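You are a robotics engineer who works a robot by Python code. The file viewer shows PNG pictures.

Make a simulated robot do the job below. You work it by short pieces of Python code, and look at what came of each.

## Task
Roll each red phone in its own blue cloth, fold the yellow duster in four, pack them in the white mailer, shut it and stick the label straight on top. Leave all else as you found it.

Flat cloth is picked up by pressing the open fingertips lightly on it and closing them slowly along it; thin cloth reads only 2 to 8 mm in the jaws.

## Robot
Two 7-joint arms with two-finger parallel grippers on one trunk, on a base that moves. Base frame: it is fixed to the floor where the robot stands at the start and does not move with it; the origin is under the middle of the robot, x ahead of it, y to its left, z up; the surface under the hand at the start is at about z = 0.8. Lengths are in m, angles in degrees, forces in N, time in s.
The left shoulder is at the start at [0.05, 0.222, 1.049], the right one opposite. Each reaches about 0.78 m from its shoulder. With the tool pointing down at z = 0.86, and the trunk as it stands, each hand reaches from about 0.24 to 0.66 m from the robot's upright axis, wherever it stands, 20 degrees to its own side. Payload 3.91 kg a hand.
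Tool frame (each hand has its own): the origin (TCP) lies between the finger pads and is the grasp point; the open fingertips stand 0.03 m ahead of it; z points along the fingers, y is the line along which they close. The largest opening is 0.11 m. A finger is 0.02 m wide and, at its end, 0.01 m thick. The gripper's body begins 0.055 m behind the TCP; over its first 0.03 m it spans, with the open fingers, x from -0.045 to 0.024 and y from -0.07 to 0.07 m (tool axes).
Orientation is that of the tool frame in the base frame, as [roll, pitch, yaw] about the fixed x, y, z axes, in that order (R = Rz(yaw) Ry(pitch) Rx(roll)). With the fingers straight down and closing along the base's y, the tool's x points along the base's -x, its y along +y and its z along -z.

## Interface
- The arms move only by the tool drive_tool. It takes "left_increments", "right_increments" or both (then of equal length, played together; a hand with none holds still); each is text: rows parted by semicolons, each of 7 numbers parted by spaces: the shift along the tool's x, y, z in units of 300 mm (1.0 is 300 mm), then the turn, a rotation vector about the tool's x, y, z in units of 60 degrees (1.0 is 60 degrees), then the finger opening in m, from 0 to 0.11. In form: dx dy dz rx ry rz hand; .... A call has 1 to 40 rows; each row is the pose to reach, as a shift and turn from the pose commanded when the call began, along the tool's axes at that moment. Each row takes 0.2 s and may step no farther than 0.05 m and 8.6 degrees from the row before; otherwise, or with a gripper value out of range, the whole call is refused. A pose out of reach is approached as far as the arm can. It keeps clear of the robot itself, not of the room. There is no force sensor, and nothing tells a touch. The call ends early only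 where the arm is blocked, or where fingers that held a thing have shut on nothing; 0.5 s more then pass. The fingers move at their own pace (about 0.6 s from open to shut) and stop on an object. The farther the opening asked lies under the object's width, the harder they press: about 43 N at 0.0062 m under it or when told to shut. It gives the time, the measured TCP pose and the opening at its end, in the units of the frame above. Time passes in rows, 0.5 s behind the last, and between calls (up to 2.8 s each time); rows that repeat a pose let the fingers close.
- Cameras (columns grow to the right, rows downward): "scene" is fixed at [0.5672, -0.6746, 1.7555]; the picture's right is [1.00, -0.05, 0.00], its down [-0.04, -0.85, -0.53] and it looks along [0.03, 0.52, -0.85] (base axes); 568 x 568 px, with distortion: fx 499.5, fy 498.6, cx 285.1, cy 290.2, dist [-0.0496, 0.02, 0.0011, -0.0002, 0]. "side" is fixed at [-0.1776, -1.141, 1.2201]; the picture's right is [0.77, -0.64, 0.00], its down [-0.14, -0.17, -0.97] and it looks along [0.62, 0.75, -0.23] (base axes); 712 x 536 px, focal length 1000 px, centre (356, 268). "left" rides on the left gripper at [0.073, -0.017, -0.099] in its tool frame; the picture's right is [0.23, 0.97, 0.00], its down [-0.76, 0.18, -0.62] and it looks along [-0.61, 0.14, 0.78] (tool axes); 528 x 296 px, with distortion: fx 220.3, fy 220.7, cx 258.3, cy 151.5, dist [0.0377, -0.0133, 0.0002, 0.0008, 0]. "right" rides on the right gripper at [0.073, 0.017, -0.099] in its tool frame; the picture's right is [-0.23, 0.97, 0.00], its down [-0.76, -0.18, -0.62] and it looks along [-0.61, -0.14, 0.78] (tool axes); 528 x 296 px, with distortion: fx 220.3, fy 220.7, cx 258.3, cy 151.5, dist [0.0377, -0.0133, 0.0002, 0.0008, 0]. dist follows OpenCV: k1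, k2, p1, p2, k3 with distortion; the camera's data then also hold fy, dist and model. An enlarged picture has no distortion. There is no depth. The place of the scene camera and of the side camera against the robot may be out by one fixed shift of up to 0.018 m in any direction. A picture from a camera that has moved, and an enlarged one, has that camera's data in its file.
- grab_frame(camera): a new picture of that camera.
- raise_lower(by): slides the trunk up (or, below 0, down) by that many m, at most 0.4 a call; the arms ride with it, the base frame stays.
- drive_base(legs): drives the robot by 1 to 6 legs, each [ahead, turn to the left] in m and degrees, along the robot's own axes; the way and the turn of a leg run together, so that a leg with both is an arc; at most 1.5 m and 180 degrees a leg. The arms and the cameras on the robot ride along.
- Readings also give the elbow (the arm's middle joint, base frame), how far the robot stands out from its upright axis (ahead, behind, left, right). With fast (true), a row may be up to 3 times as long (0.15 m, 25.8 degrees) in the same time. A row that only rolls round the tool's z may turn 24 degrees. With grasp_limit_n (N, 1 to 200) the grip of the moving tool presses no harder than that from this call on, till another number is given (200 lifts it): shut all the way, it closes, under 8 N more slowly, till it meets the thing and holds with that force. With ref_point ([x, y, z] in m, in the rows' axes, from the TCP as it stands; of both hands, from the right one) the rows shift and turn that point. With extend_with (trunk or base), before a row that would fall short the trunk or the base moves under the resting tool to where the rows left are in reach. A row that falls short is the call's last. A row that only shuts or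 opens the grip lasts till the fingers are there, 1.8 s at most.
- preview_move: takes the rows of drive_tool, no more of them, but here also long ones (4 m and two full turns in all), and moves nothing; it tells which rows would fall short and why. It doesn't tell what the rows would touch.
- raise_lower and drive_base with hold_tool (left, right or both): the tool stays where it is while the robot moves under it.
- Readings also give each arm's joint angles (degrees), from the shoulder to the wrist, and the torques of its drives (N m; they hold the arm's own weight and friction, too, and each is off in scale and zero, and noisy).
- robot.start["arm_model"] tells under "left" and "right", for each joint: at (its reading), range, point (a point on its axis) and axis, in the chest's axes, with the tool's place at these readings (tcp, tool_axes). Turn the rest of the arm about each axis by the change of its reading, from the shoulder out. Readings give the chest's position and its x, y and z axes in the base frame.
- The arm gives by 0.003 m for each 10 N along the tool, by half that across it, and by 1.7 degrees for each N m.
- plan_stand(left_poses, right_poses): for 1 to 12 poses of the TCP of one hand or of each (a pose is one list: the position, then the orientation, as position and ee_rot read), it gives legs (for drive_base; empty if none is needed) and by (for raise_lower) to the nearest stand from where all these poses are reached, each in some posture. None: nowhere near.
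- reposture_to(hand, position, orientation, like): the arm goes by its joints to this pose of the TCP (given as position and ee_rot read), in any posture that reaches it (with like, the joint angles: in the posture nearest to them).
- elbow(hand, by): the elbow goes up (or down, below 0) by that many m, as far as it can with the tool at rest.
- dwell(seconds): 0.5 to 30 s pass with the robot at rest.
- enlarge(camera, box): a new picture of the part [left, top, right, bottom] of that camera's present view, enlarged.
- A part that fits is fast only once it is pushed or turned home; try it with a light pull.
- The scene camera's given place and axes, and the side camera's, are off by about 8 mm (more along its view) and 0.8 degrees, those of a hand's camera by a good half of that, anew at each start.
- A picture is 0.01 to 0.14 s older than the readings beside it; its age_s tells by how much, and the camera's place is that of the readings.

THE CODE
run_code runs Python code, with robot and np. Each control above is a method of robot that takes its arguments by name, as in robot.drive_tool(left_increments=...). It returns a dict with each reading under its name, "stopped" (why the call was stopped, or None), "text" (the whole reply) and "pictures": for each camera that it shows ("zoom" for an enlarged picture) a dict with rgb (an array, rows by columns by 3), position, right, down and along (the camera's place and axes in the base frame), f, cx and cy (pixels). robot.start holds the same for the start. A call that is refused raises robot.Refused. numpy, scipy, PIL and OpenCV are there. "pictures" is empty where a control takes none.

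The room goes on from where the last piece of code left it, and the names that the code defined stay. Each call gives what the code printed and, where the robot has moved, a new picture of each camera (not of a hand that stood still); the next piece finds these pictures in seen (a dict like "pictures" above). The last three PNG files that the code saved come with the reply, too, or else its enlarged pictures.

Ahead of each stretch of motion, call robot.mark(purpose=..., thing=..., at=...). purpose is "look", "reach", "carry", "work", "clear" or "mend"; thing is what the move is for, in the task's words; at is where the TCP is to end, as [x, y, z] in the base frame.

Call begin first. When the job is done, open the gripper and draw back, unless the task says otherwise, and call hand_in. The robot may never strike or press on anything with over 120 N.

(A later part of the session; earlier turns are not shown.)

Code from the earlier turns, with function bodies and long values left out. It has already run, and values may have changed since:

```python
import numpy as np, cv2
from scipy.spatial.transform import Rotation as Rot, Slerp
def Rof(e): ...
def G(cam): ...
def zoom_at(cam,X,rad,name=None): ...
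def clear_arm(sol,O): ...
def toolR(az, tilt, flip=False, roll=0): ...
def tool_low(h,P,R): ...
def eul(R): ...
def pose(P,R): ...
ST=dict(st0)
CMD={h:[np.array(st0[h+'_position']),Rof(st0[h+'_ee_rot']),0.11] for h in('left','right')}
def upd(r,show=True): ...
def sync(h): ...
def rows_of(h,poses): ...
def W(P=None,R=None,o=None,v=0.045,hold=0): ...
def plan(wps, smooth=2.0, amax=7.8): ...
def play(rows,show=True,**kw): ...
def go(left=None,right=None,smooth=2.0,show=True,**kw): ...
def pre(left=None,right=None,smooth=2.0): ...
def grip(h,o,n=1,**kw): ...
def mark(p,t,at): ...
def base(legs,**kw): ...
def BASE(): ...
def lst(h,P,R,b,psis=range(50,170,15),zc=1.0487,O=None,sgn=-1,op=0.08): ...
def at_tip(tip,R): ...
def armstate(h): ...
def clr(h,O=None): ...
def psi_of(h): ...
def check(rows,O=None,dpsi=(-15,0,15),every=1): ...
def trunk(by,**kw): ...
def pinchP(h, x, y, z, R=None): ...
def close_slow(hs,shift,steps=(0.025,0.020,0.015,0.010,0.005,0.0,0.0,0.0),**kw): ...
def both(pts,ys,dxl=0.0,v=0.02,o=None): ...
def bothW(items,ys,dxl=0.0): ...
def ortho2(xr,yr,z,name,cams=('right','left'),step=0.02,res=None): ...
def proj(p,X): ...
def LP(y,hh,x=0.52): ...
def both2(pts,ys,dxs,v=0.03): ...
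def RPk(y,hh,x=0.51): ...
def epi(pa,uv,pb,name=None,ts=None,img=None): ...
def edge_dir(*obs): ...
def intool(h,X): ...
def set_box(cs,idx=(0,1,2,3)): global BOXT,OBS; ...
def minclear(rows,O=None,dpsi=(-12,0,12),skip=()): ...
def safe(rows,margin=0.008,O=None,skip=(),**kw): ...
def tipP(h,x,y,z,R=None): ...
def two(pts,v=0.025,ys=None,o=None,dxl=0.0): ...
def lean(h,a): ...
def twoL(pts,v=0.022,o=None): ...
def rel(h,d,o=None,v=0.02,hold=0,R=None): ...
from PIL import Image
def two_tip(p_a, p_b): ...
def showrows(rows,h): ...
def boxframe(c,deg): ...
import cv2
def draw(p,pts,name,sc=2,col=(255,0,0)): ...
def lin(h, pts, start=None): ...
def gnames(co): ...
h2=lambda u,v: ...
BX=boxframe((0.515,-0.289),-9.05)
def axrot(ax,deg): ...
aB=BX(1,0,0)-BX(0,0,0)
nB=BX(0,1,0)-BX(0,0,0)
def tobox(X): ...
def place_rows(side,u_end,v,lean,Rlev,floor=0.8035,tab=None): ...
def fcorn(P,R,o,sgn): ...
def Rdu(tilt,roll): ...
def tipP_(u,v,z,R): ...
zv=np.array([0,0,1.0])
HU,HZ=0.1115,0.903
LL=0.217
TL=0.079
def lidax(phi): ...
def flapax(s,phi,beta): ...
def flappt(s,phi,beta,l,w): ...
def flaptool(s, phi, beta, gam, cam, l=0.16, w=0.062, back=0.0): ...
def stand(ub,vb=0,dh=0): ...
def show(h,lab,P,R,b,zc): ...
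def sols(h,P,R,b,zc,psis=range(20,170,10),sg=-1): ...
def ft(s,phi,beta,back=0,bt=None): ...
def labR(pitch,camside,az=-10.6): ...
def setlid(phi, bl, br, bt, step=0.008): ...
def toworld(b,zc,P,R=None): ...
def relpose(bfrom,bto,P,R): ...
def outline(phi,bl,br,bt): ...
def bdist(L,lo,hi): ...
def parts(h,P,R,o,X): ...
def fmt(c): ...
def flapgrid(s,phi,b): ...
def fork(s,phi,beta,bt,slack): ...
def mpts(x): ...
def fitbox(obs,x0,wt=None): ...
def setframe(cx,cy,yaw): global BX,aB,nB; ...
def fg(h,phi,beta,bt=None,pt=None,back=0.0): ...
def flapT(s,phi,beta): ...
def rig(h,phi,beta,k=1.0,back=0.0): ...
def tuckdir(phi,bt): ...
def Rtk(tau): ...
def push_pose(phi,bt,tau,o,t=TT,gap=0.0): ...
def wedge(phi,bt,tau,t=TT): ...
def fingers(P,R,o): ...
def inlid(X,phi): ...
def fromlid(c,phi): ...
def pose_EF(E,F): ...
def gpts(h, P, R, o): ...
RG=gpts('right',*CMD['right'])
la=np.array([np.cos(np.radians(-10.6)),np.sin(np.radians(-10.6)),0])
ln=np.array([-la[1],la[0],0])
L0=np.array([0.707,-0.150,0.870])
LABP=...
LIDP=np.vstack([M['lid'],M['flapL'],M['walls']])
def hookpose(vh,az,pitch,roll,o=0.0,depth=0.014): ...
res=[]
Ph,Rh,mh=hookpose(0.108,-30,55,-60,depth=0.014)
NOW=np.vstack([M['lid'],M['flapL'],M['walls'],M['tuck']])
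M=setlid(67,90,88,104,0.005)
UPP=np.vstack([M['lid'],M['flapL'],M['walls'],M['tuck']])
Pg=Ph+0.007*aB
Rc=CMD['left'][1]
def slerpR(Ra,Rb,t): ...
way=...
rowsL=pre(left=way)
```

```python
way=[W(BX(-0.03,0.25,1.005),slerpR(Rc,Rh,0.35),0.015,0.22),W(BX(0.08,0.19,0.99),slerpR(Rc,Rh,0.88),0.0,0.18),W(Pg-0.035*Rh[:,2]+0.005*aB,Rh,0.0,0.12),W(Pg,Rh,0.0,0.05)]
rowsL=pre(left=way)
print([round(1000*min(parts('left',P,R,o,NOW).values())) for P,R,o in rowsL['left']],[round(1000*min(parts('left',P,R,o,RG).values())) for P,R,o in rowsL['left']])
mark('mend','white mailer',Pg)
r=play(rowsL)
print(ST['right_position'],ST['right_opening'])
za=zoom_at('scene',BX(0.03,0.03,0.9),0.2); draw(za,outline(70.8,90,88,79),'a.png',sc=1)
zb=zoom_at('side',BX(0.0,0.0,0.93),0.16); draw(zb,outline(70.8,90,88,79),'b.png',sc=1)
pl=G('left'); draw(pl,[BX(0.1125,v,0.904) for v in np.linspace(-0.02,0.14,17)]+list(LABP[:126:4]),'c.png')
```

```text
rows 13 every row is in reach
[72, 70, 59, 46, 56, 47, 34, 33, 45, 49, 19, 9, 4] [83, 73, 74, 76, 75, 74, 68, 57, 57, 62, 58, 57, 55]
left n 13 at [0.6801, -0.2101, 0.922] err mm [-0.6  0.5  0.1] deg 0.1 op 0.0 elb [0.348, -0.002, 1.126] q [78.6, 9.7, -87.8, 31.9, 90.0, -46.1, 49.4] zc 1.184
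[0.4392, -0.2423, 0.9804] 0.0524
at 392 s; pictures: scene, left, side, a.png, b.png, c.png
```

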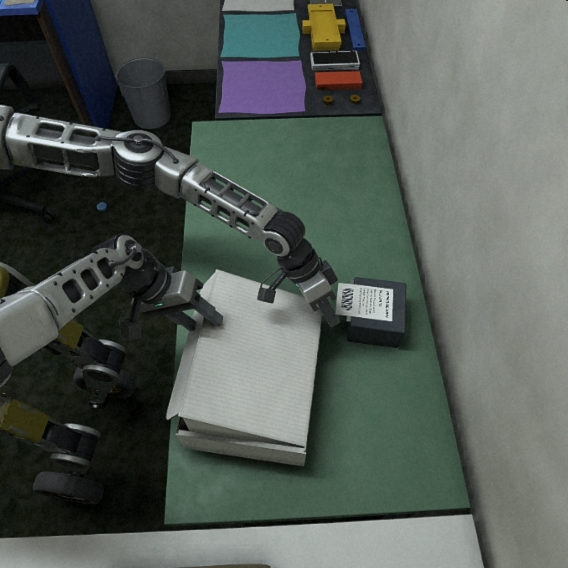

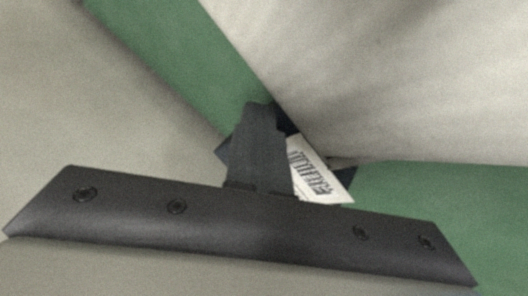

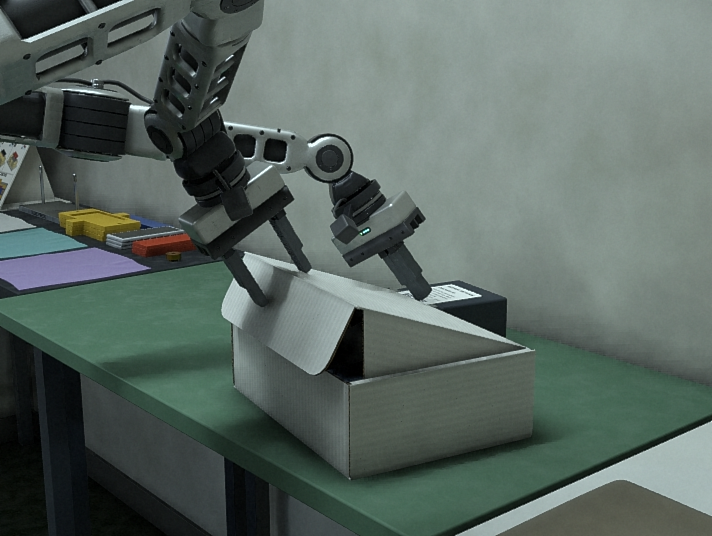

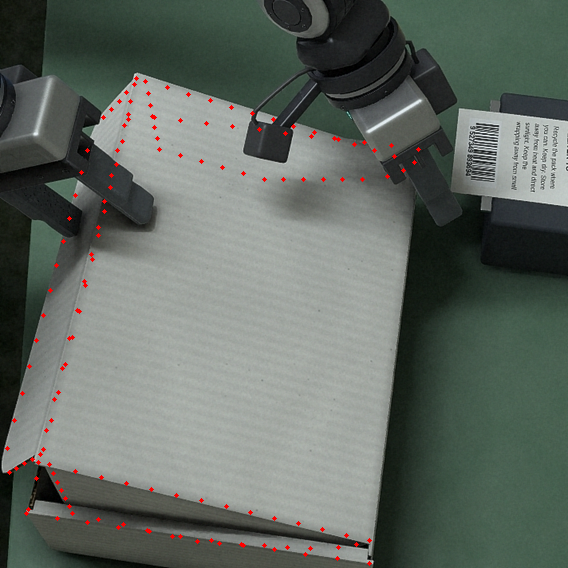

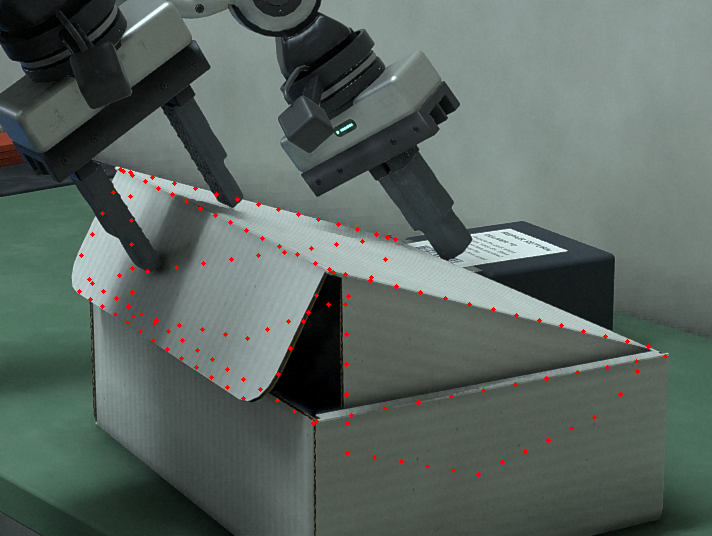

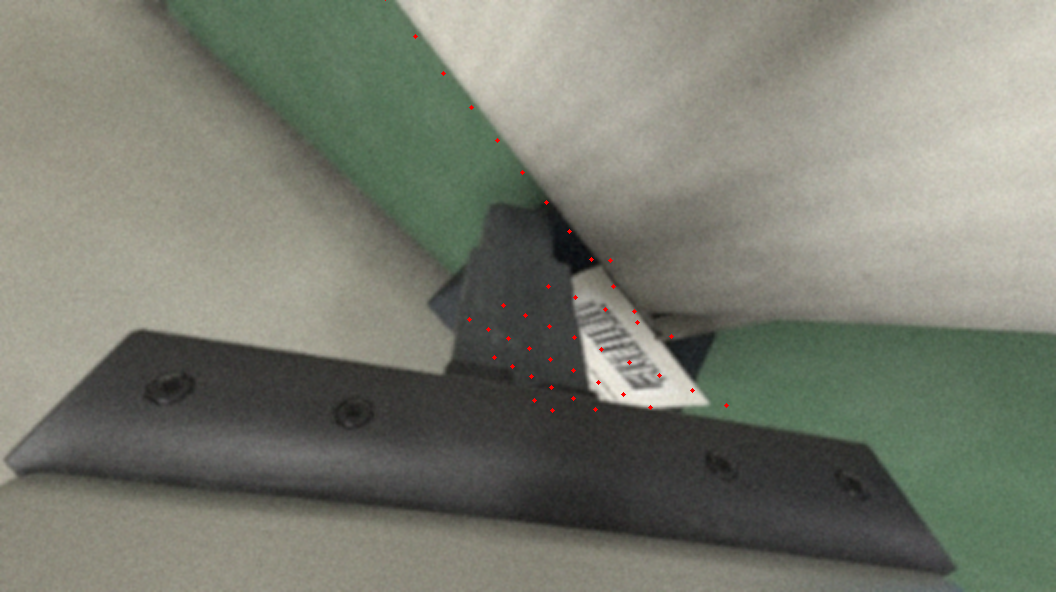

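```python
PL=CMD['left'][0].copy(); PR=CMD['right'][0].copy()
rl=lin('left',[(PL-0.008*aB-0.002*zv,None,None,2),(PL-0.018*aB-0.003*zv,None,None,3),(PL-0.020*aB-0.003*zv,None,None,2)])
rr=lin('right',[(PR,None,None,3),(PR+0.002*zv,None,None,2),(PR+0.009*zv,None,None,2)])
mark('work','white mailer',rr[-1][0])
r=play({'left':rl,'right':rr})
print(ST['right_joint torques'],ST['left_joint torques'])
za=zoom_at('scene',BX(0.0,0.0,0.9),0.2,'a.png')
zb=zoom_at('side',BX(-0.01,-0.02,0.9),0.16,'b.png')
pr=G('right'); Image.fromarray(cv2.resize(pr['rgb'],None,fx=2,fy=2,interpolation=cv2.INTER_CUBIC)).save('c.png')
```

```text
left n 7 at [0.6635, -0.2066, 0.9243] err mm [2.5 0.4 5.4] deg 0.9 op 0.0 elb [0.349, 0.033, 1.129] q [79.1, 16.4, -90.5, 45.8, 84.7, -44.4, 60.0] zc 1.1841
right n 7 at [0.4384, -0.2428, 0.9886] err mm [-1.8  0.2 -0.5] deg 0.3 op 0.0524 elb [0.249, -0.457, 1.299] q [114.7, 1.4, -122.6, 98.0, 78.0, -58.2, 10.8] zc 1.1841
[13.25, 1.89, 4.54, -5.13, -1.24, 0.31, 0.17] [10.32, 0.0, 2.35, 1.25, 0.66, -1.15, 0.13]
at 393 s; pictures: scene, right, left, side, a.png, b.png, c.png
```

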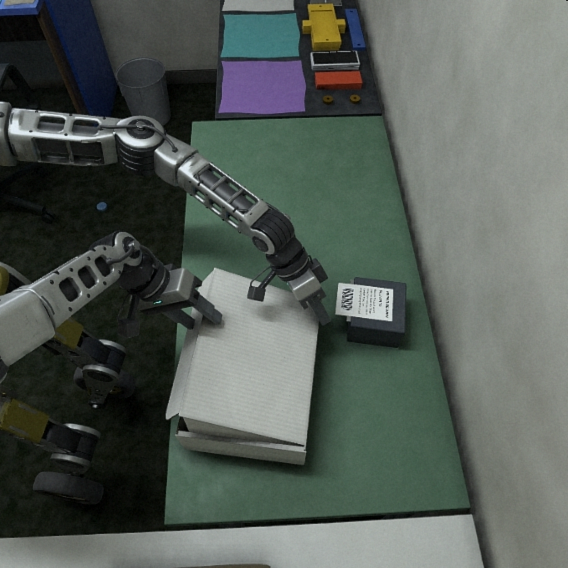

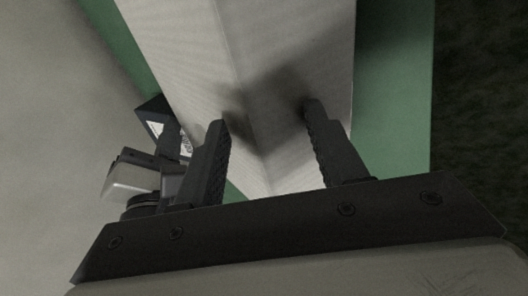

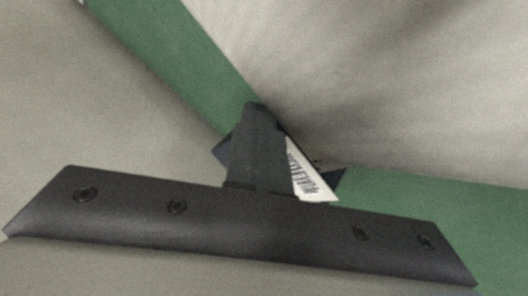

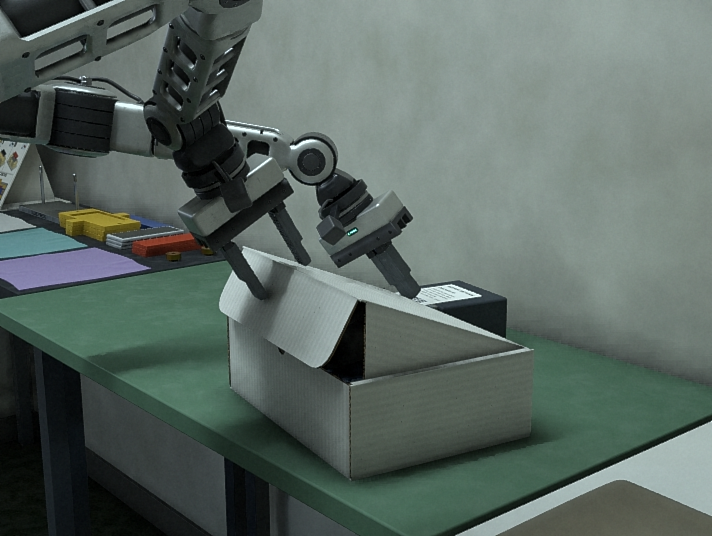

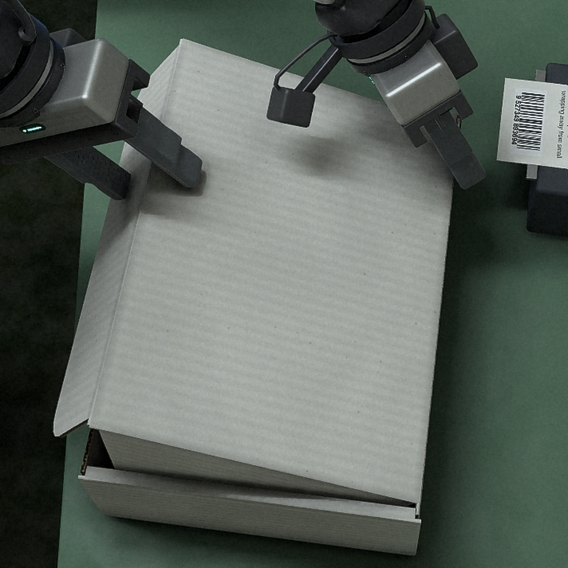

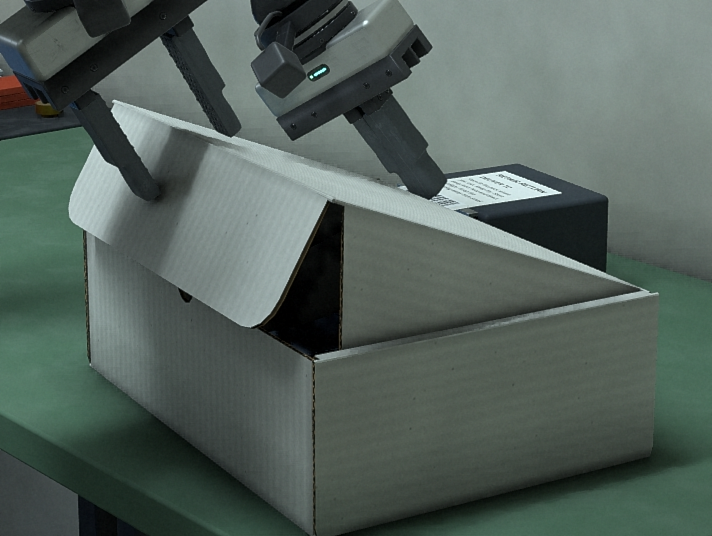

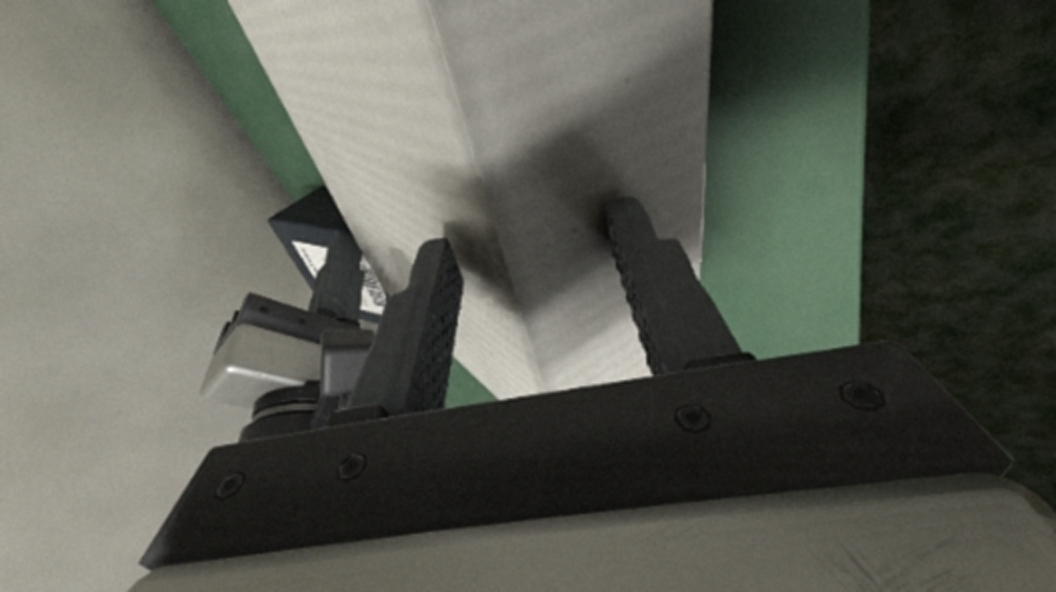

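```python
obs=[(za,'FR',(79,478)),(za,'BR',(421,521)),(za,'lidL',(181,38)),(za,'lidR',(89,426)),
     (zb,'FR',(314,360)),(zb,'BR',(658,293)),(zb,'lidR',(335,201)),(zb,'lidL',(114,101)),(zb,'tuckR',(247,328))]
x=fitbox(obs,[0.535,-0.297,-10,68.5,90,88,80])
setframe(*x[:3]); PH=x[3]
def rep(phi):
    Pm=np.array(ST['right_position']); Rm=Rof(ST['right_ee_rot']); om=ST['right_opening']
    for nm,(P,R,o) in (('meas',(Pm,Rm,om)),('cmd',CMD['right'])):
        E,F=fingers(P,R,o); print(nm,'E',inlid(E,phi).round(4),'F',inlid(F,phi).round(4), 'bt from E %.1f'%(90+np.degrees(np.arctan2(LL+0.0018-inlid(E,phi)[0],inlid(E,phi)[1]))),tobox(E).round(4),tobox(F).round(4))
rep(PH)
td,tn=tuckdir(x[3],x[6]); print('tip',tobox(BX(HU,0,HZ)+LL*lidax(x[3])[0]+TL*td))
Pm=np.array(ST['left_position']); Rm=Rof(ST['left_ee_rot'])
M=setlid(PH,90,88,x[6],0.002); NOW=np.vstack([M['lid'],M['walls']])
print(fmt(parts('left',Pm,Rm,0,NOW)))
for sg in(1,-1):
    for xx in(-0.01,0.01): print(sg,xx,tobox(Pm+Rm@np.array([xx,sg*0.0105,0.03])).round(4),tobox(Pm+Rm@np.array([xx,sg*0.016,0.006])).round(4))
pl=G('left'); draw(pl,[BX(0.1125,v,0.904) for v in np.linspace(-0.02,0.14,17)],'c.png')
z1=zoom_at('side',Pm+0.02*Rm[:,2],0.05,'a.png'); z2=zoom_at('scene',Pm+0.02*Rm[:,2],0.05,'b.png')
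```

```text
fit [ 0.5346 -0.2956 -9.3055 68.8334 90.     88.     79.4822] res mm {'FR:0': 0.2, 'BR:1': 2.4, 'lidL:2': 3.3, 'lidR:3': 2.5, 'FR:4': 0.9, 'BR:5': 2.3, 'lidR:6': 0.7, 'lidL:7': 1.5, 'tuckR:8': 0.8}
meas E [0.224  0.0369 0.0365] F [ 0.1916 -0.0042  0.0366] bt from E 82.0 [-0.1107  0.0365  0.9494] [-0.0656  0.0366  0.9761]
cmd E [0.2222 0.0356 0.0367] F [ 0.1902 -0.0053  0.0366] bt from E 84.5 [-0.1086  0.0367  0.95  ] [-0.0639  0.0366  0.9767]
tip [-0.1324  0.      0.9141]
f+ 0 f- 4 body 13 side 52 cam 23 wrist 50
1 -0.01 [0.1323 0.1134 0.8977] [0.1183 0.1249 0.9143]
1 0.01 [0.1164 0.1027 0.8917] [0.1024 0.1142 0.9084]
-1 -0.01 [0.1395 0.0967 0.9083] [0.1293 0.0995 0.9305]
-1 0.01 [0.1236 0.0861 0.9023] [0.1134 0.0889 0.9245]
at 393 s; pictures: c.png, a.png, b.png
```

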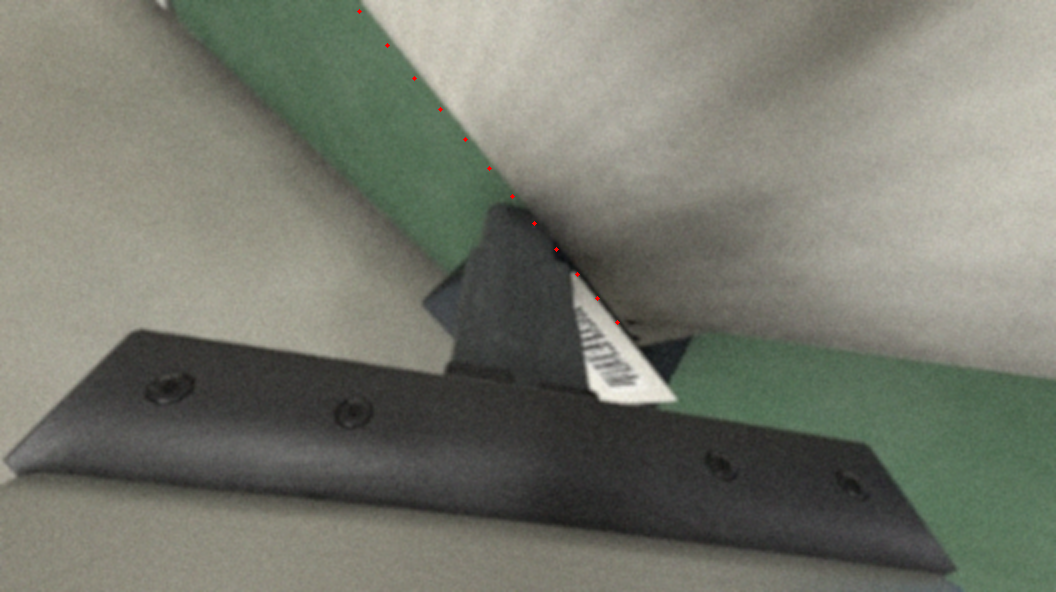

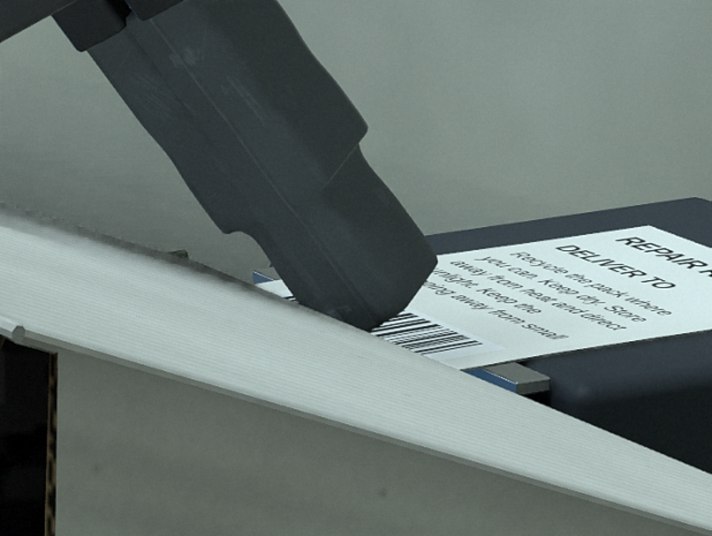

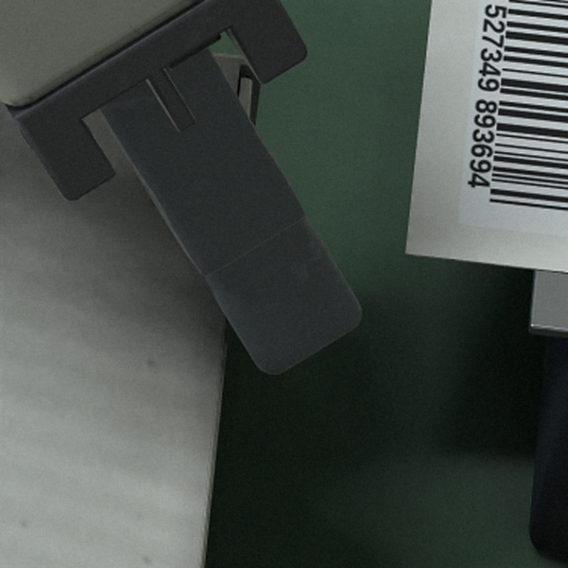

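```python
LG=gpts('left',np.array(ST['left_position']),Rof(ST['left_ee_rot']),0.0)
PR,RR,oR=CMD['right']
for d,dz in((0,0),(0.0185,-0.003),(0.014,-0.02),(0.012,-0.035)):
    P=PR+d*aB+dz*zv
    print(d,dz,fmt(parts('right',P,RR,oR,LG)),'|',fmt(parts('left',np.array(ST['left_position']),Rof(ST['left_ee_rot']),0,gpts('right',P,RR,oR))))
```

```text
0 0 f+ 97 f- 39 body 77 side 95 cam 182 wrist 121 | f+ 150 f- 148 body 122 side 168 cam 38 wrist 78
0.0185 -0.003 f+ 82 f- 28 body 65 side 78 cam 168 wrist 108 | f+ 134 f- 132 body 108 side 152 cam 26 wrist 68
0.014 -0.02 f+ 95 f- 33 body 56 side 80 cam 165 wrist 112 | f+ 137 f- 136 body 116 side 152 cam 35 wrist 72
0.012 -0.035 f+ 104 f- 40 body 50 side 77 cam 162 wrist 107 | f+ 140 f- 139 body 115 side 153 cam 41 wrist 77
at 393 s; pictures: none, as the robot has not moved
```

```python
Pt=PR+0.0185*aB-0.003*zv
mark('work','white mailer',Pt)
r=play({'right':lin('right',[(Pt,None,None,5)])})
print(ST['right_joint torques'],ST['left_position'],ST['left_joint torques'])
za=zoom_at('scene',BX(0.0,0.0,0.9),0.2,'a.png')
zb=zoom_at('side',BX(-0.01,-0.02,0.9),0.16,'b.png')
zd=zoom_at('scene',BX(-0.1,-0.12,0.93),0.06,'c.png')
```

```text
right n 5 at [0.4556, -0.2456, 0.9866] err mm [-2.9  0.4  0.5] deg 0.5 op 0.0528 elb [0.253, -0.457, 1.291] q [113.1, 1.3, -122.6, 93.8, 79.1, -57.6, 6.7] zc 1.184
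[13.61, 1.79, 4.21, -5.94, -1.68, 0.43, 0.17] [0.6634, -0.2066, 0.9243] [10.5, -0.51, 2.22, 0.76, 0.63, -1.07, 0.12]
at 395 s; pictures: scene, right, side, a.png, b.png, c.png
```

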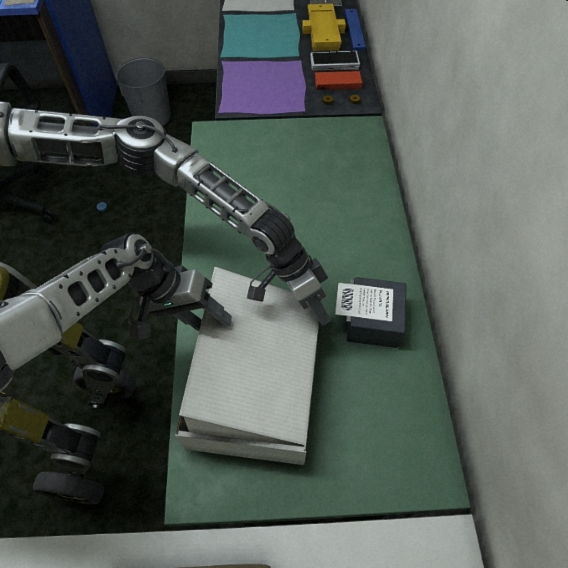

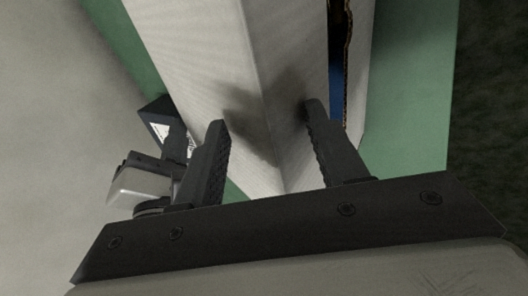

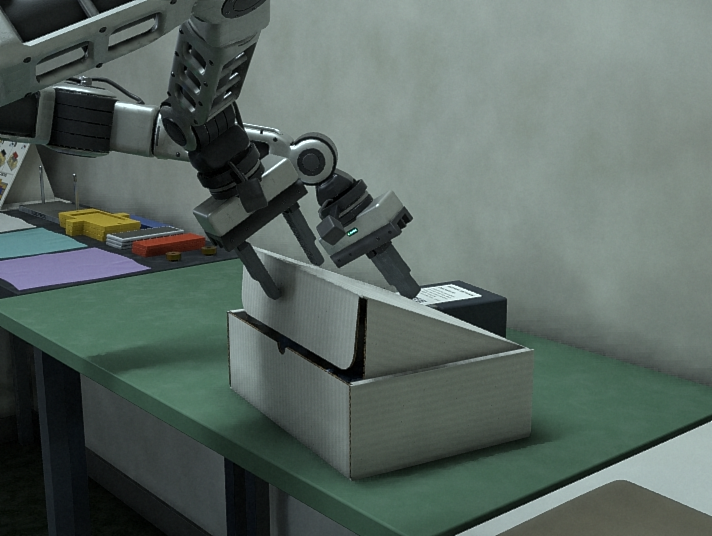

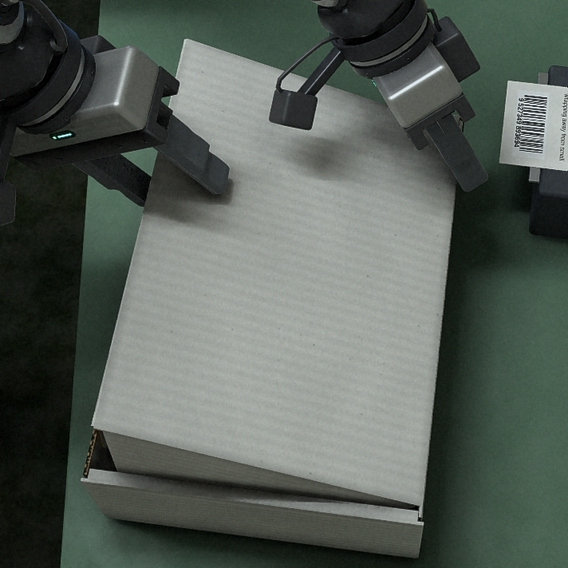

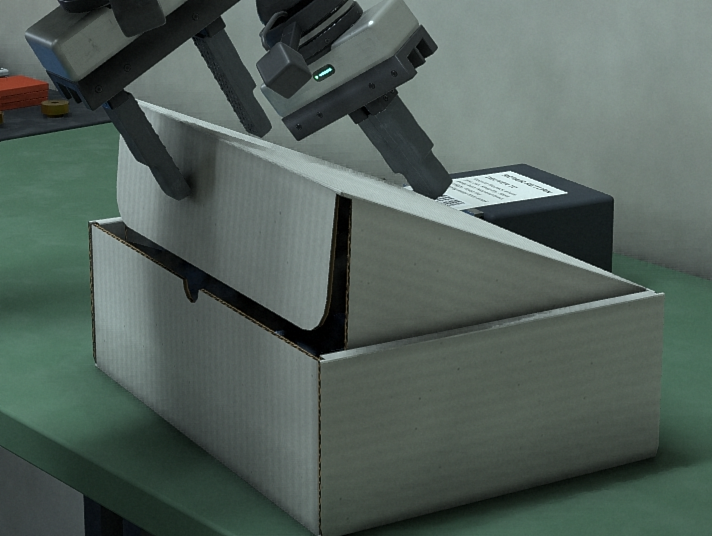

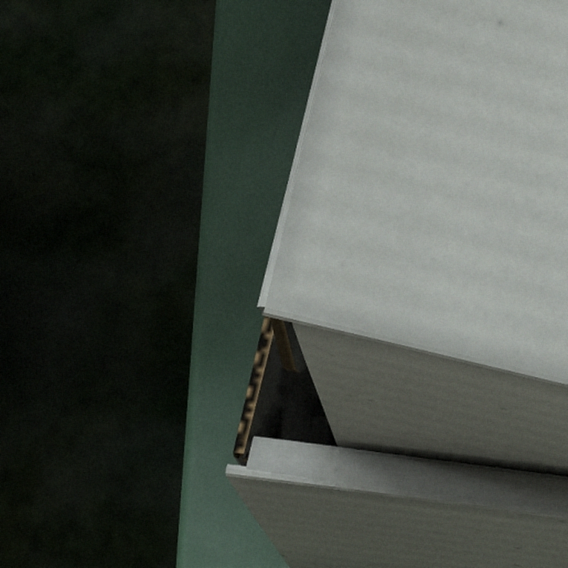

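```python
obs=[(za,'FR',(81,480)),(za,'BR',(424,523)),(za,'lidL',(185,39)),(za,'lidR',(93,428)),
     (zb,'FR',(320,360)),(zb,'BR',(664,293)),(zb,'FL',(89,222)),(zb,'lidR',(344,195)),(zb,'tuckR',(303,330))]
x=fitbox(obs,[0.535,-0.297,-9.3,68.5,90,88,105])
setframe(*x[:3]); PH=x[3]; rep(PH)
td,tn=tuckdir(x[3],x[6]); print('tip',tobox(BX(HU,0,HZ)+LL*lidax(x[3])[0]+TL*td))
Ec,Fc=fingers(*CMD['right']); El,Fl=inlid(Ec,PH),inlid(Fc,PH)
Rref=CMD['right'][1].copy(); ynref=(Ec-Fc)/np.linalg.norm(Ec-Fc); o_=CMD['right'][2]
rows=[]
for k in range(1,7):
    s=k/6; phi=PH+(77-PH)*s; w=min(1,k/4)
    e=El+np.array([0.001*max(0,s-0.5)*2,0,0])
    fn=Fl[1]+(-0.0018-Fl[1])*w; f=np.array([e[0]-np.sqrt(o_**2-(e[1]-fn)**2),fn,Fl[2]])
    P,R,o=pose_EF(fromlid(e,phi),fromlid(f,phi)); rows.append((P,R,o_))
    M=setlid(phi,90,88,104,0.004)
    print(round(phi,1),tobox(P).round(4),round(eul(R)[0],1),'walls',fmt(parts('right',P,R,o_,M['walls'])),'| left %.0f'%(1000*min(parts('right',P,R,o_,LG).values())))
print(robot.preview_move(right_increments=rows_of('right',rows))['text'][:300])
```

```text
fit [  0.535   -0.2959  -9.3826  67.926   90.      88.     102.1607] res mm {'FR:0': 1.0, 'BR:1': 2.1, 'lidL:2': 3.0, 'lidR:3': 2.8, 'FR:4': 0.9, 'BR:5': 2.1, 'FL:6': 0.4, 'lidR:7': 0.8, 'tuckR:8': 0.4}
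meas E [0.2073 0.0362 0.0366] F [ 0.1751 -0.0056  0.0368] bt from E 107.6 [-0.0942  0.0366  0.9474] [-0.0486  0.0368  0.974 ]
cmd E [0.2039 0.0352 0.0368] F [ 0.1725 -0.0063  0.0368] bt from E 113.0 [-0.0906  0.0368  0.947 ] [-0.046   0.0368  0.9737]
tip [-0.1032 -0.      0.9067]
69.4 [-0.0844  0.0368  0.9807] -149.7 walls f+ 36 f- 91 body 110 side 117 cam 147 wrist 148 | left 29
71.0 [-0.0851  0.0368  0.9753] -150.1 walls f+ 31 f- 87 body 106 side 112 cam 143 wrist 143 | left 29
72.5 [-0.0857  0.0368  0.9698] -150.4 walls f+ 25 f- 82 body 102 side 107 cam 138 wrist 138 | left 31
74.0 [-0.0865  0.0368  0.9645] -150.7 walls f+ 20 f- 78 body 98 side 102 cam 133 wrist 134 | left 33
75.5 [-0.0883  0.0368  0.9593] -149.2 walls f+ 14 f- 74 body 93 side 97 cam 128 wrist 128 | left 36
77.0 [-0.0901  0.0368  0.9541] -147.7 walls f+ 9 f- 71 body 88 side 91 cam 123 wrist 123 | left 39
every row is in reach
at 395 s; pictures: scene, side
```

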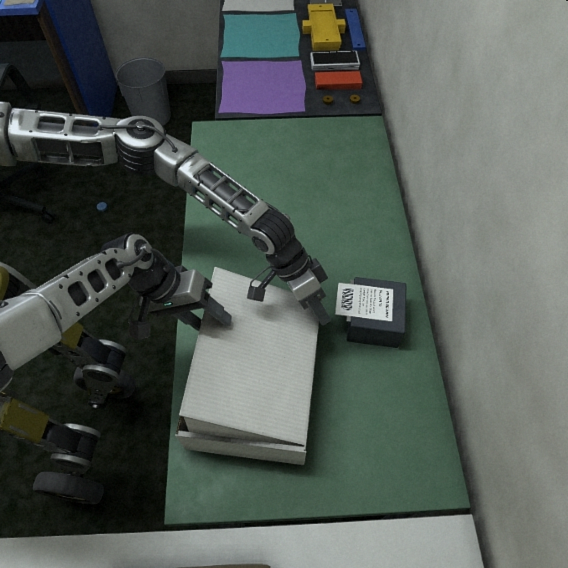

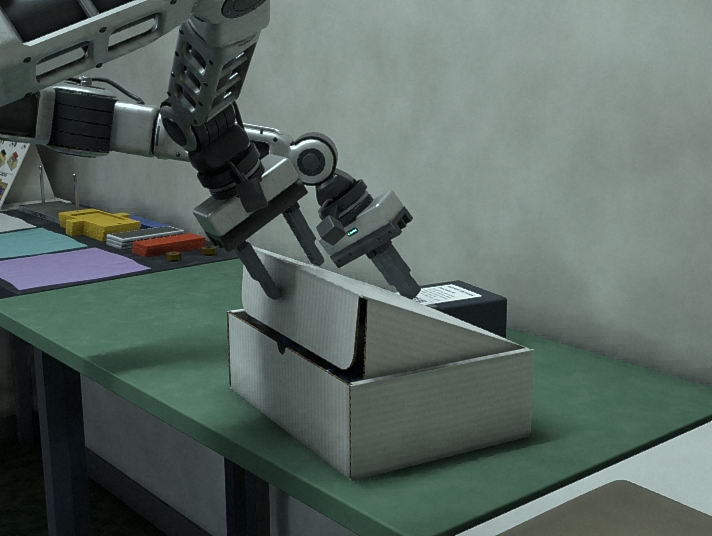

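```python
rowsA=rows
mark('work','white mailer',rowsA[2][0])
r=play({'right':rowsA[:3]})
print(ST['right_joint torques'],ST['left_position'])
zb=zoom_at('side',BX(-0.01,-0.02,0.9),0.16); draw(zb,outline(72.5,90,88,102),'b.png',sc=1)
zd=zoom_at('scene',BX(-0.1,-0.12,0.92),0.06,'c.png')
ze=zoom_at('side',BX(-0.11,0.1,0.91),0.06,'a.png')
```

```text
right n 3 at [0.4539, -0.2452, 0.9708] err mm [-2.6  0.5  1. ] deg 0.5 op 0.0526 elb [0.256, -0.456, 1.281] q [111.1, 0.8, -123.3, 93.0, 78.5, -57.2, 6.8] zc 1.184
[13.08, 1.28, 3.68, -5.06, -1.53, 0.28, 0.22] [0.6634, -0.2066, 0.9242]
at 396 s; pictures: scene, right, side, b.png, c.png, a.png
```

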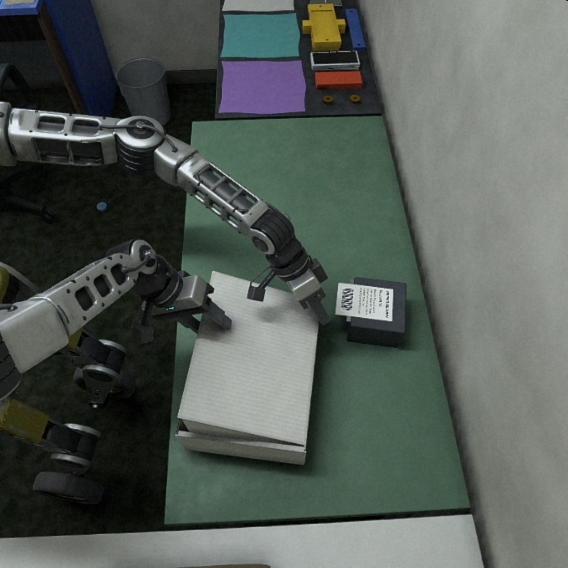

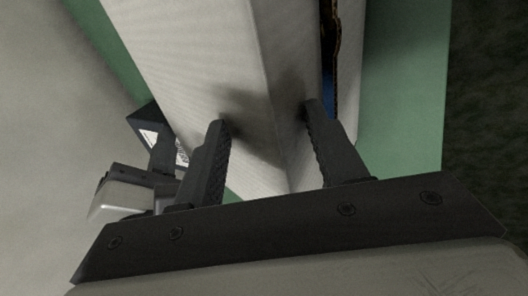

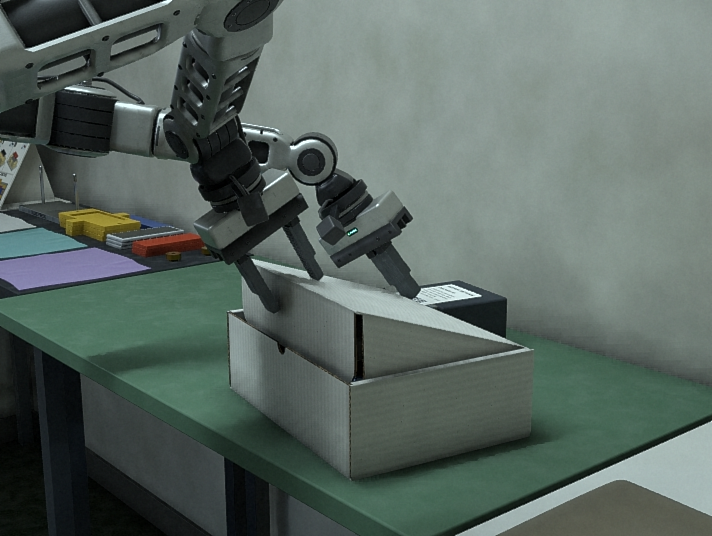

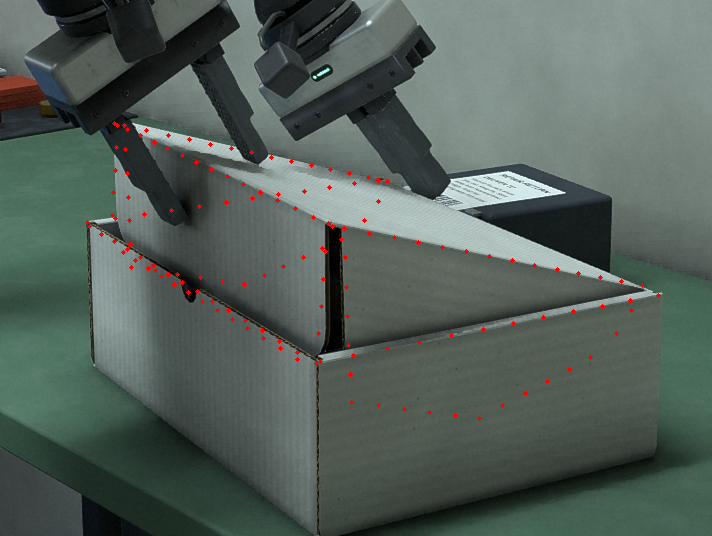

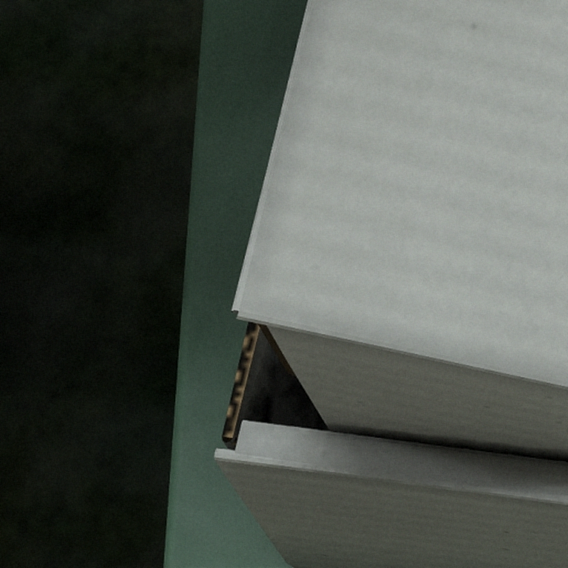

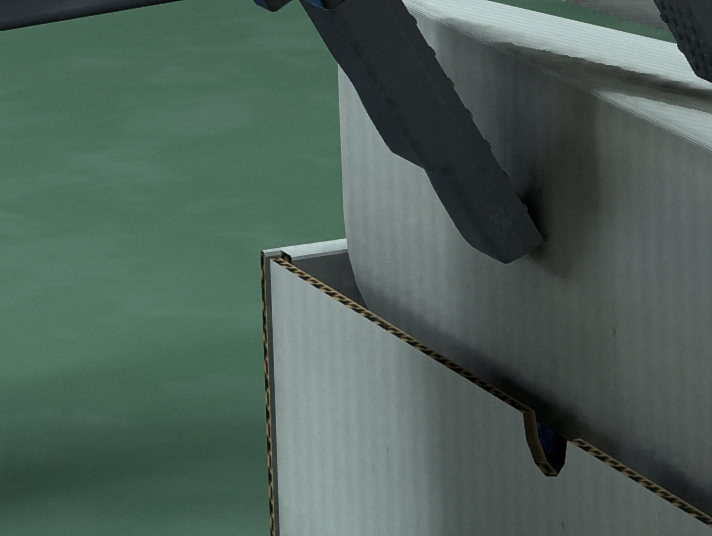

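```python
PH=72.5
Ec,Fc=fingers(*CMD['right']); Fl=inlid(Fc,PH); print(Fl)
Rr0=CMD['right'][1].copy(); tau0=180+eul(Rr0)[0]; print(tau0)
def poseF(phi,tau,o,fn=-0.0015,l=None):
    R=axrot(nB,-(tau-tau0))@Rr0; yn=R[:,1] if R[:,1]@aB<0 else -R[:,1]
    F=fromlid([Fl[0] if l is None else l,fn,Fl[2]],phi)
    return F+yn*o/2-0.03*R[:,2],R,o
seq=[(73.3,28,0.058),(74.2,25,0.067),(75.3,22,0.076),(76.6,19,0.085),(78.2,17,0.085),(80,15.5,0.085),(82,15,0.085),(84,15,0.085),(86,15,0.085),(88,15,0.085),(89.5,15,0.085),(90.7,15,0.085)]
rowsR=[poseF(*s) for s in seq]
def labpose(pitch,skew,off,depth,dz,back=0.0):
    R=labR(pitch,-1); R=axrot(R[:,1],skew)@R
    T=L0+depth*la+off*ln+dz*zv
    return T-(0.03+back)*R[:,2],R
for sk in(10,-10):
    P,R=labpose(25,sk,0.003,0.017,0.002); print(sk,R[:,2]@nB,tobox(P))
SK=10 if labpose(25,10,0,0,0)[1][:,2]@nB<0 else -10
M=setlid(90,90,90,90,0.004); SHUT=np.vstack([M['lid'],M['walls']])
for pitch in(20,25,30):
  for sk in(8,12):
    P,R=labpose(pitch,np.sign(SK)*sk,0.003,0.017,0.002); print(pitch,sk,fmt(parts('left',P,R,0.036,SHUT)))
Pp,Rp=labpose(25,SK,0.003,0.017,0.002,back=0.045)
for s_ in sols('left',Pp,Rp,BASE(),1.184,range(50,130,15),-1): print(s_[0],round(s_[1]),s_[2].round(0),s_[3].round(3))
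PL,RLh,_=CMD['left']
way=[W(PL+0.02*zv+0.006*aB,RLh,0.0,0.06),W(BX(0.10,0.165,0.965),slerpR(RLh,Rp,0.35),0.015,0.12),W(Pp+0.012*nB+0.03*zv,slerpR(RLh,Rp,0.92),0.036,0.12),W(Pp,Rp,0.036,0.07)]
rl=pre(left=way)['left']
rl=[tuple(CMD['left'])]*2+rl
n=max(len(rl),len(rowsR))
for i in range(n):
    a=rl[min(i,len(rl)-1)]; b=rowsR[min(i,len(rowsR)-1)]; phi=seq[min(i,len(seq)-1)][0]
    M=setlid(phi,90,88,98,0.005); X=np.vstack([M['lid'],M['walls'],M['flapL']])
    print(i,phi,'L',tobox(a[0]).round(3),fmt(parts('left',*a,X)),'lab %.0f'%(1000*min(parts('left',*a,LABP[:,:]).values())),'| R walls %.0f'%(1000*min(parts('right',*b,M['walls']).values())),'hands %.0f'%(1000*min(parts('right',*b,gpts('left',*a)).values())))
```

```text
[ 0.1685 -0.003   0.0368]
29.551327624472663
10 -0.1925711835080351 [0.1363 0.1804 0.8845]
-10 0.1546467851384307 [0.1361 0.17   0.8845]
20 8 f+ 17 f- 21 body 9 side 54 cam 13 wrist 9
20 12 f+ 20 f- 24 body 15 side 60 cam 15 wrist 18
25 8 f+ 17 f- 23 body 9 side 54 cam 25 wrist 15
25 12 f+ 19 f- 26 body 15 side 60 cam 27 wrist 24
30 8 f+ 16 f- 26 body 9 side 54 cam 36 wrist 23
30 12 f+ 19 f- 29 body 15 side 60 cam 38 wrist 30
50 44 [ 41.  27. -44.  73.  14. -31. 128.] [0.265 0.105 0.988]
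65 26 [ 49.  32. -60.  73.  11. -29. 146.] [0.283 0.125 1.02 ]
80 7 [ 59.  35. -78.  73.   6. -28. 165.] [0.301 0.134 1.056]
110 17 [  80.   33. -114.   73.   -6.  -28. -155.] [0.333 0.121 1.13 ]
125 16 [  88.   29. -131.   73.  -11.  -29. -136.] [0.344 0.1   1.164]
rows 10 every row is in reach
0 73.3 L [0.11  0.108 0.919] f+ 0 f- 0 body 13 side 49 cam 30 wrist 53 lab 34 | R walls 19 hands 30
1 74.2 L [0.11  0.108 0.919] f+ 0 f- 0 body 14 side 50 cam 32 wrist 55 lab 34 | R walls 19 hands 30
2 75.3 L [0.112 0.111 0.928] f+ 0 f- 5 body 23 side 59 cam 44 wrist 65 lab 38 | R walls 20 hands 35
3 76.6 L [0.111 0.122 0.943] f+ 8 f- 17 body 38 side 74 cam 60 wrist 79 lab 48 | R walls 26 hands 38
4 78.2 L [0.106 0.143 0.955] f+ 17 f- 31 body 52 side 90 cam 72 wrist 90 lab 60 | R walls 27 hands 37
5 80 L [0.102 0.161 0.96 ] f+ 23 f- 40 body 61 side 100 cam 80 wrist 98 lab 66 | R walls 28 hands 44
6 82 L [0.099 0.173 0.958] f+ 23 f- 43 body 58 side 100 cam 81 wrist 97 lab 63 | R walls 28 hands 50
7 84 L [0.098 0.181 0.951] f+ 22 f- 42 body 50 side 95 cam 78 wrist 92 lab 56 | R walls 28 hands 53
8 86 L [0.097 0.19  0.943] f+ 25 f- 43 body 44 side 92 cam 75 wrist 86 lab 50 | R walls 29 hands 57
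9 88 L [0.097 0.195 0.931] f+ 26 f- 41 body 36 side 84 cam 67 wrist 70 lab 41 | R walls 29 hands 59
10 89.5 L [0.096 0.193 0.914] f+ 24 f- 32 body 27 side 73 cam 54 wrist 50 lab 33 | R walls 29 hands 57
11 90.7 L [0.096 0.189 0.903] f+ 20 f- 26 body 21 side 66 cam 46 wrist 38 lab 29 | R walls 29 hands 56
at 396 s; pictures: scene, side
```

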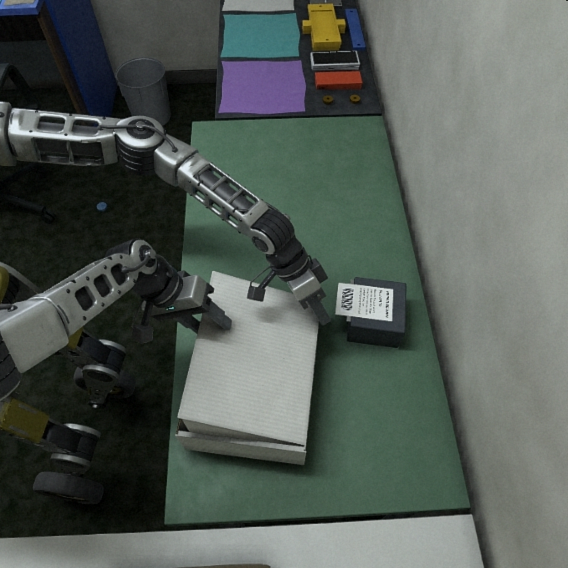

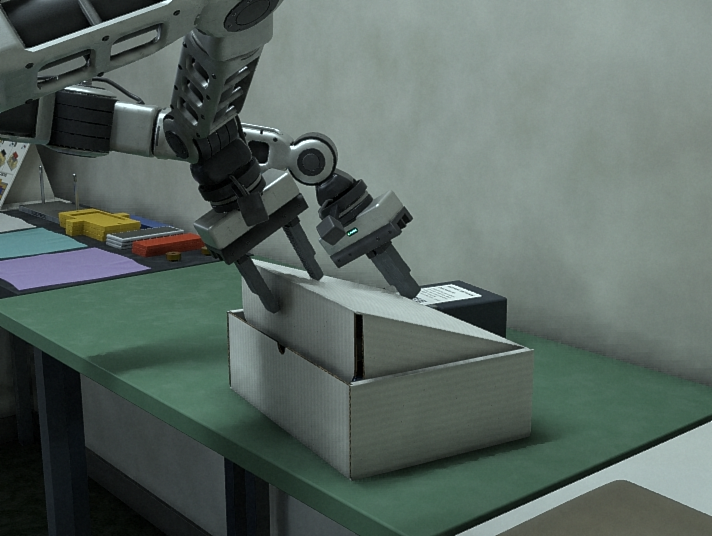

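```python
def laypose(pitch,skew,u,z,v=0.0):
    R=labR(pitch,-1,az=np.degrees(np.arctan2(aB[1],aB[0]))); R=axrot(R[:,1],skew)@R
    return BX(u,v,z)-0.03*R[:,2],R
for nm,(P,R) in dict(grasp=labpose(25,10,0.003,0.017,0.002),peel=(labpose(25,10,0.003,0.017,0.002)[0]+np.array([-0.02,0.004,0.07]),labpose(25,10,0,0,0)[1]),mid=laypose(25,10,0.03,0.98,0.09),lay=laypose(25,10,-0.04,0.917),lay15=laypose(15,10,-0.04,0.917),out=laypose(20,10,-0.075,0.925)).items():
    print(nm)
    for s_ in sols('left',P,R,BASE(),1.184,range(30,130,15),-1): print('   ',s_[0],round(s_[1]),s_[2].round(0),s_[3].round(3))
path=lin('left',[(Pp,Rp,0.036,8),(*labpose(25,10,0.003,0.017,0.002),0.036,3),(labpose(25,10,0.003,0.017,0.002)[0]+np.array([-0.02,0.004,0.09]),None,0.036,3),(*laypose(25,10,-0.04,0.97),0.036,8),(*laypose(15,10,-0.04,0.917),0.036,4),(*laypose(15,10,-0.08,0.925),0.036,2)])
print(robot.preview_move(left_increments=rows_of('left',path))['text'][:600])
```

```text
grasp
    30 35 [ 42.  12. -28.  55.  20. -25. 102.] [0.273 0.037 0.979]
    45 41 [ 46.  18. -43.  55.  19. -23. 119.] [0.285 0.059 0.996]
    60 35 [ 52.  22. -58.  55.  15. -21. 137.] [0.299 0.075 1.018]
    75 15 [ 59.  25. -74.  55.   9. -19. 157.] [0.313 0.084 1.044]
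    105 12 [  73.   25. -107.   55.   -5.  -19. -160.] [0.337 0.079 1.099]
    120 24 [  80.   22. -123.   55.  -12.  -20. -139.] [0.346 0.066 1.125]
peel
    30 39 [ 40.  16. -26.  73.  18. -40. 107.] [0.268 0.059 0.976]
    45 47 [ 45.  24. -40.  73.  19. -37. 120.] [0.282 0.089 1.   ]
    60 37 [ 53.  30. -55.  73.  20. -34. 135.] [0.296 0.112 1.032]
    75 21 [ 62.  34. -72.  73.  18. -31. 151.] [0.311 0.125 1.068]
    90 4 [ 73.  35. -90.  73.  15. -29. 168.] [0.324 0.128 1.107]
    120 20 [  92.   29. -125.   73.    3.  -26. -152.] [0.344 0.103 1.183]
mid
    30 38 [ 31.  15. -34. 105.  -0. -63. 127.] [0.229 0.059 0.943]
    45 32 [ 39.  24. -47. 105.   2. -63. 140.] [0.258 0.095 0.977]
    60 18 [ 50.  31. -61. 105.   5. -62. 154.] [0.285 0.121 1.02 ]
    75 4 [ 63.  35. -78. 105.   7. -61. 168.] [0.309 0.134 1.071]
    105 8 [  91.   33. -113.  105.   11.  -57. -164.] [0.338 0.12  1.18 ]
    120 19 [ 103.   27. -128.  105.   11.  -55. -150.] [0.343 0.093 1.231]
lay
    30 27 [ 26.  11. -53. 105. -20. -66. 145.] [0.201 0.034 0.923]
    45 14 [ 36.  17. -64. 105. -16. -69. 158.] [0.244 0.056 0.954]
    60 2 [ 48.  21. -78. 105. -11. -72. 170.] [0.283 0.067 0.995]
    90 7 [  73.   20. -105.  105.   -0.  -75. -165.] [0.339 0.055 1.093]
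    105 19 [  84.   16. -118.  105.    5.  -74. -153.] [0.352 0.031 1.144]
    120 17 [  94.    9. -130.  105.   11.  -72. -140.] [ 0.355 -0.001  1.191]
lay15
    30 19 [ 22.  12. -55. 103. -35. -57. 153.] [0.186 0.044 0.916]
    45 7 [ 33.  18. -67. 103. -31. -64. 165.] [0.231 0.062 0.945]
    90 11 [  69.   19. -109.  103.  -15.  -78. -161.] [0.333 0.05  1.075]
    105 23 [  80.   14. -121.  103.   -8.  -80. -149.] [0.349 0.024 1.122]
    120 14 [  89.    7. -133.  103.   -1.  -81. -137.] [ 0.353 -0.011  1.166]
out
    30 22 [ 22.  13. -57. 111. -29. -67. 150.] [0.184 0.051 0.916]
    45 10 [ 33.  19. -69. 111. -25. -73. 162.] [0.232 0.069 0.947]
    90 10 [  72.   19. -109.  111.   -8.  -83. -162.] [0.338 0.053 1.088]
    105 23 [  83.   14. -121.  111.   -1.  -84. -149.] [0.352 0.025 1.139]
    120 15 [  93.    7. -132.  111.    6.  -84. -136.] [ 0.354 -0.012  1.187]
left hand would fall short: row 19, 20, 21, 22, 23, 24, 25, 26, 27, 28 (row 19: the arm would meet the other arm; short by 0.029 m and 0.0 degrees; another posture of the arm reaches the last pose; with extend_with the robot looks for a place from which the rows are in reach)
at 396 s; pictures: scene, side
```

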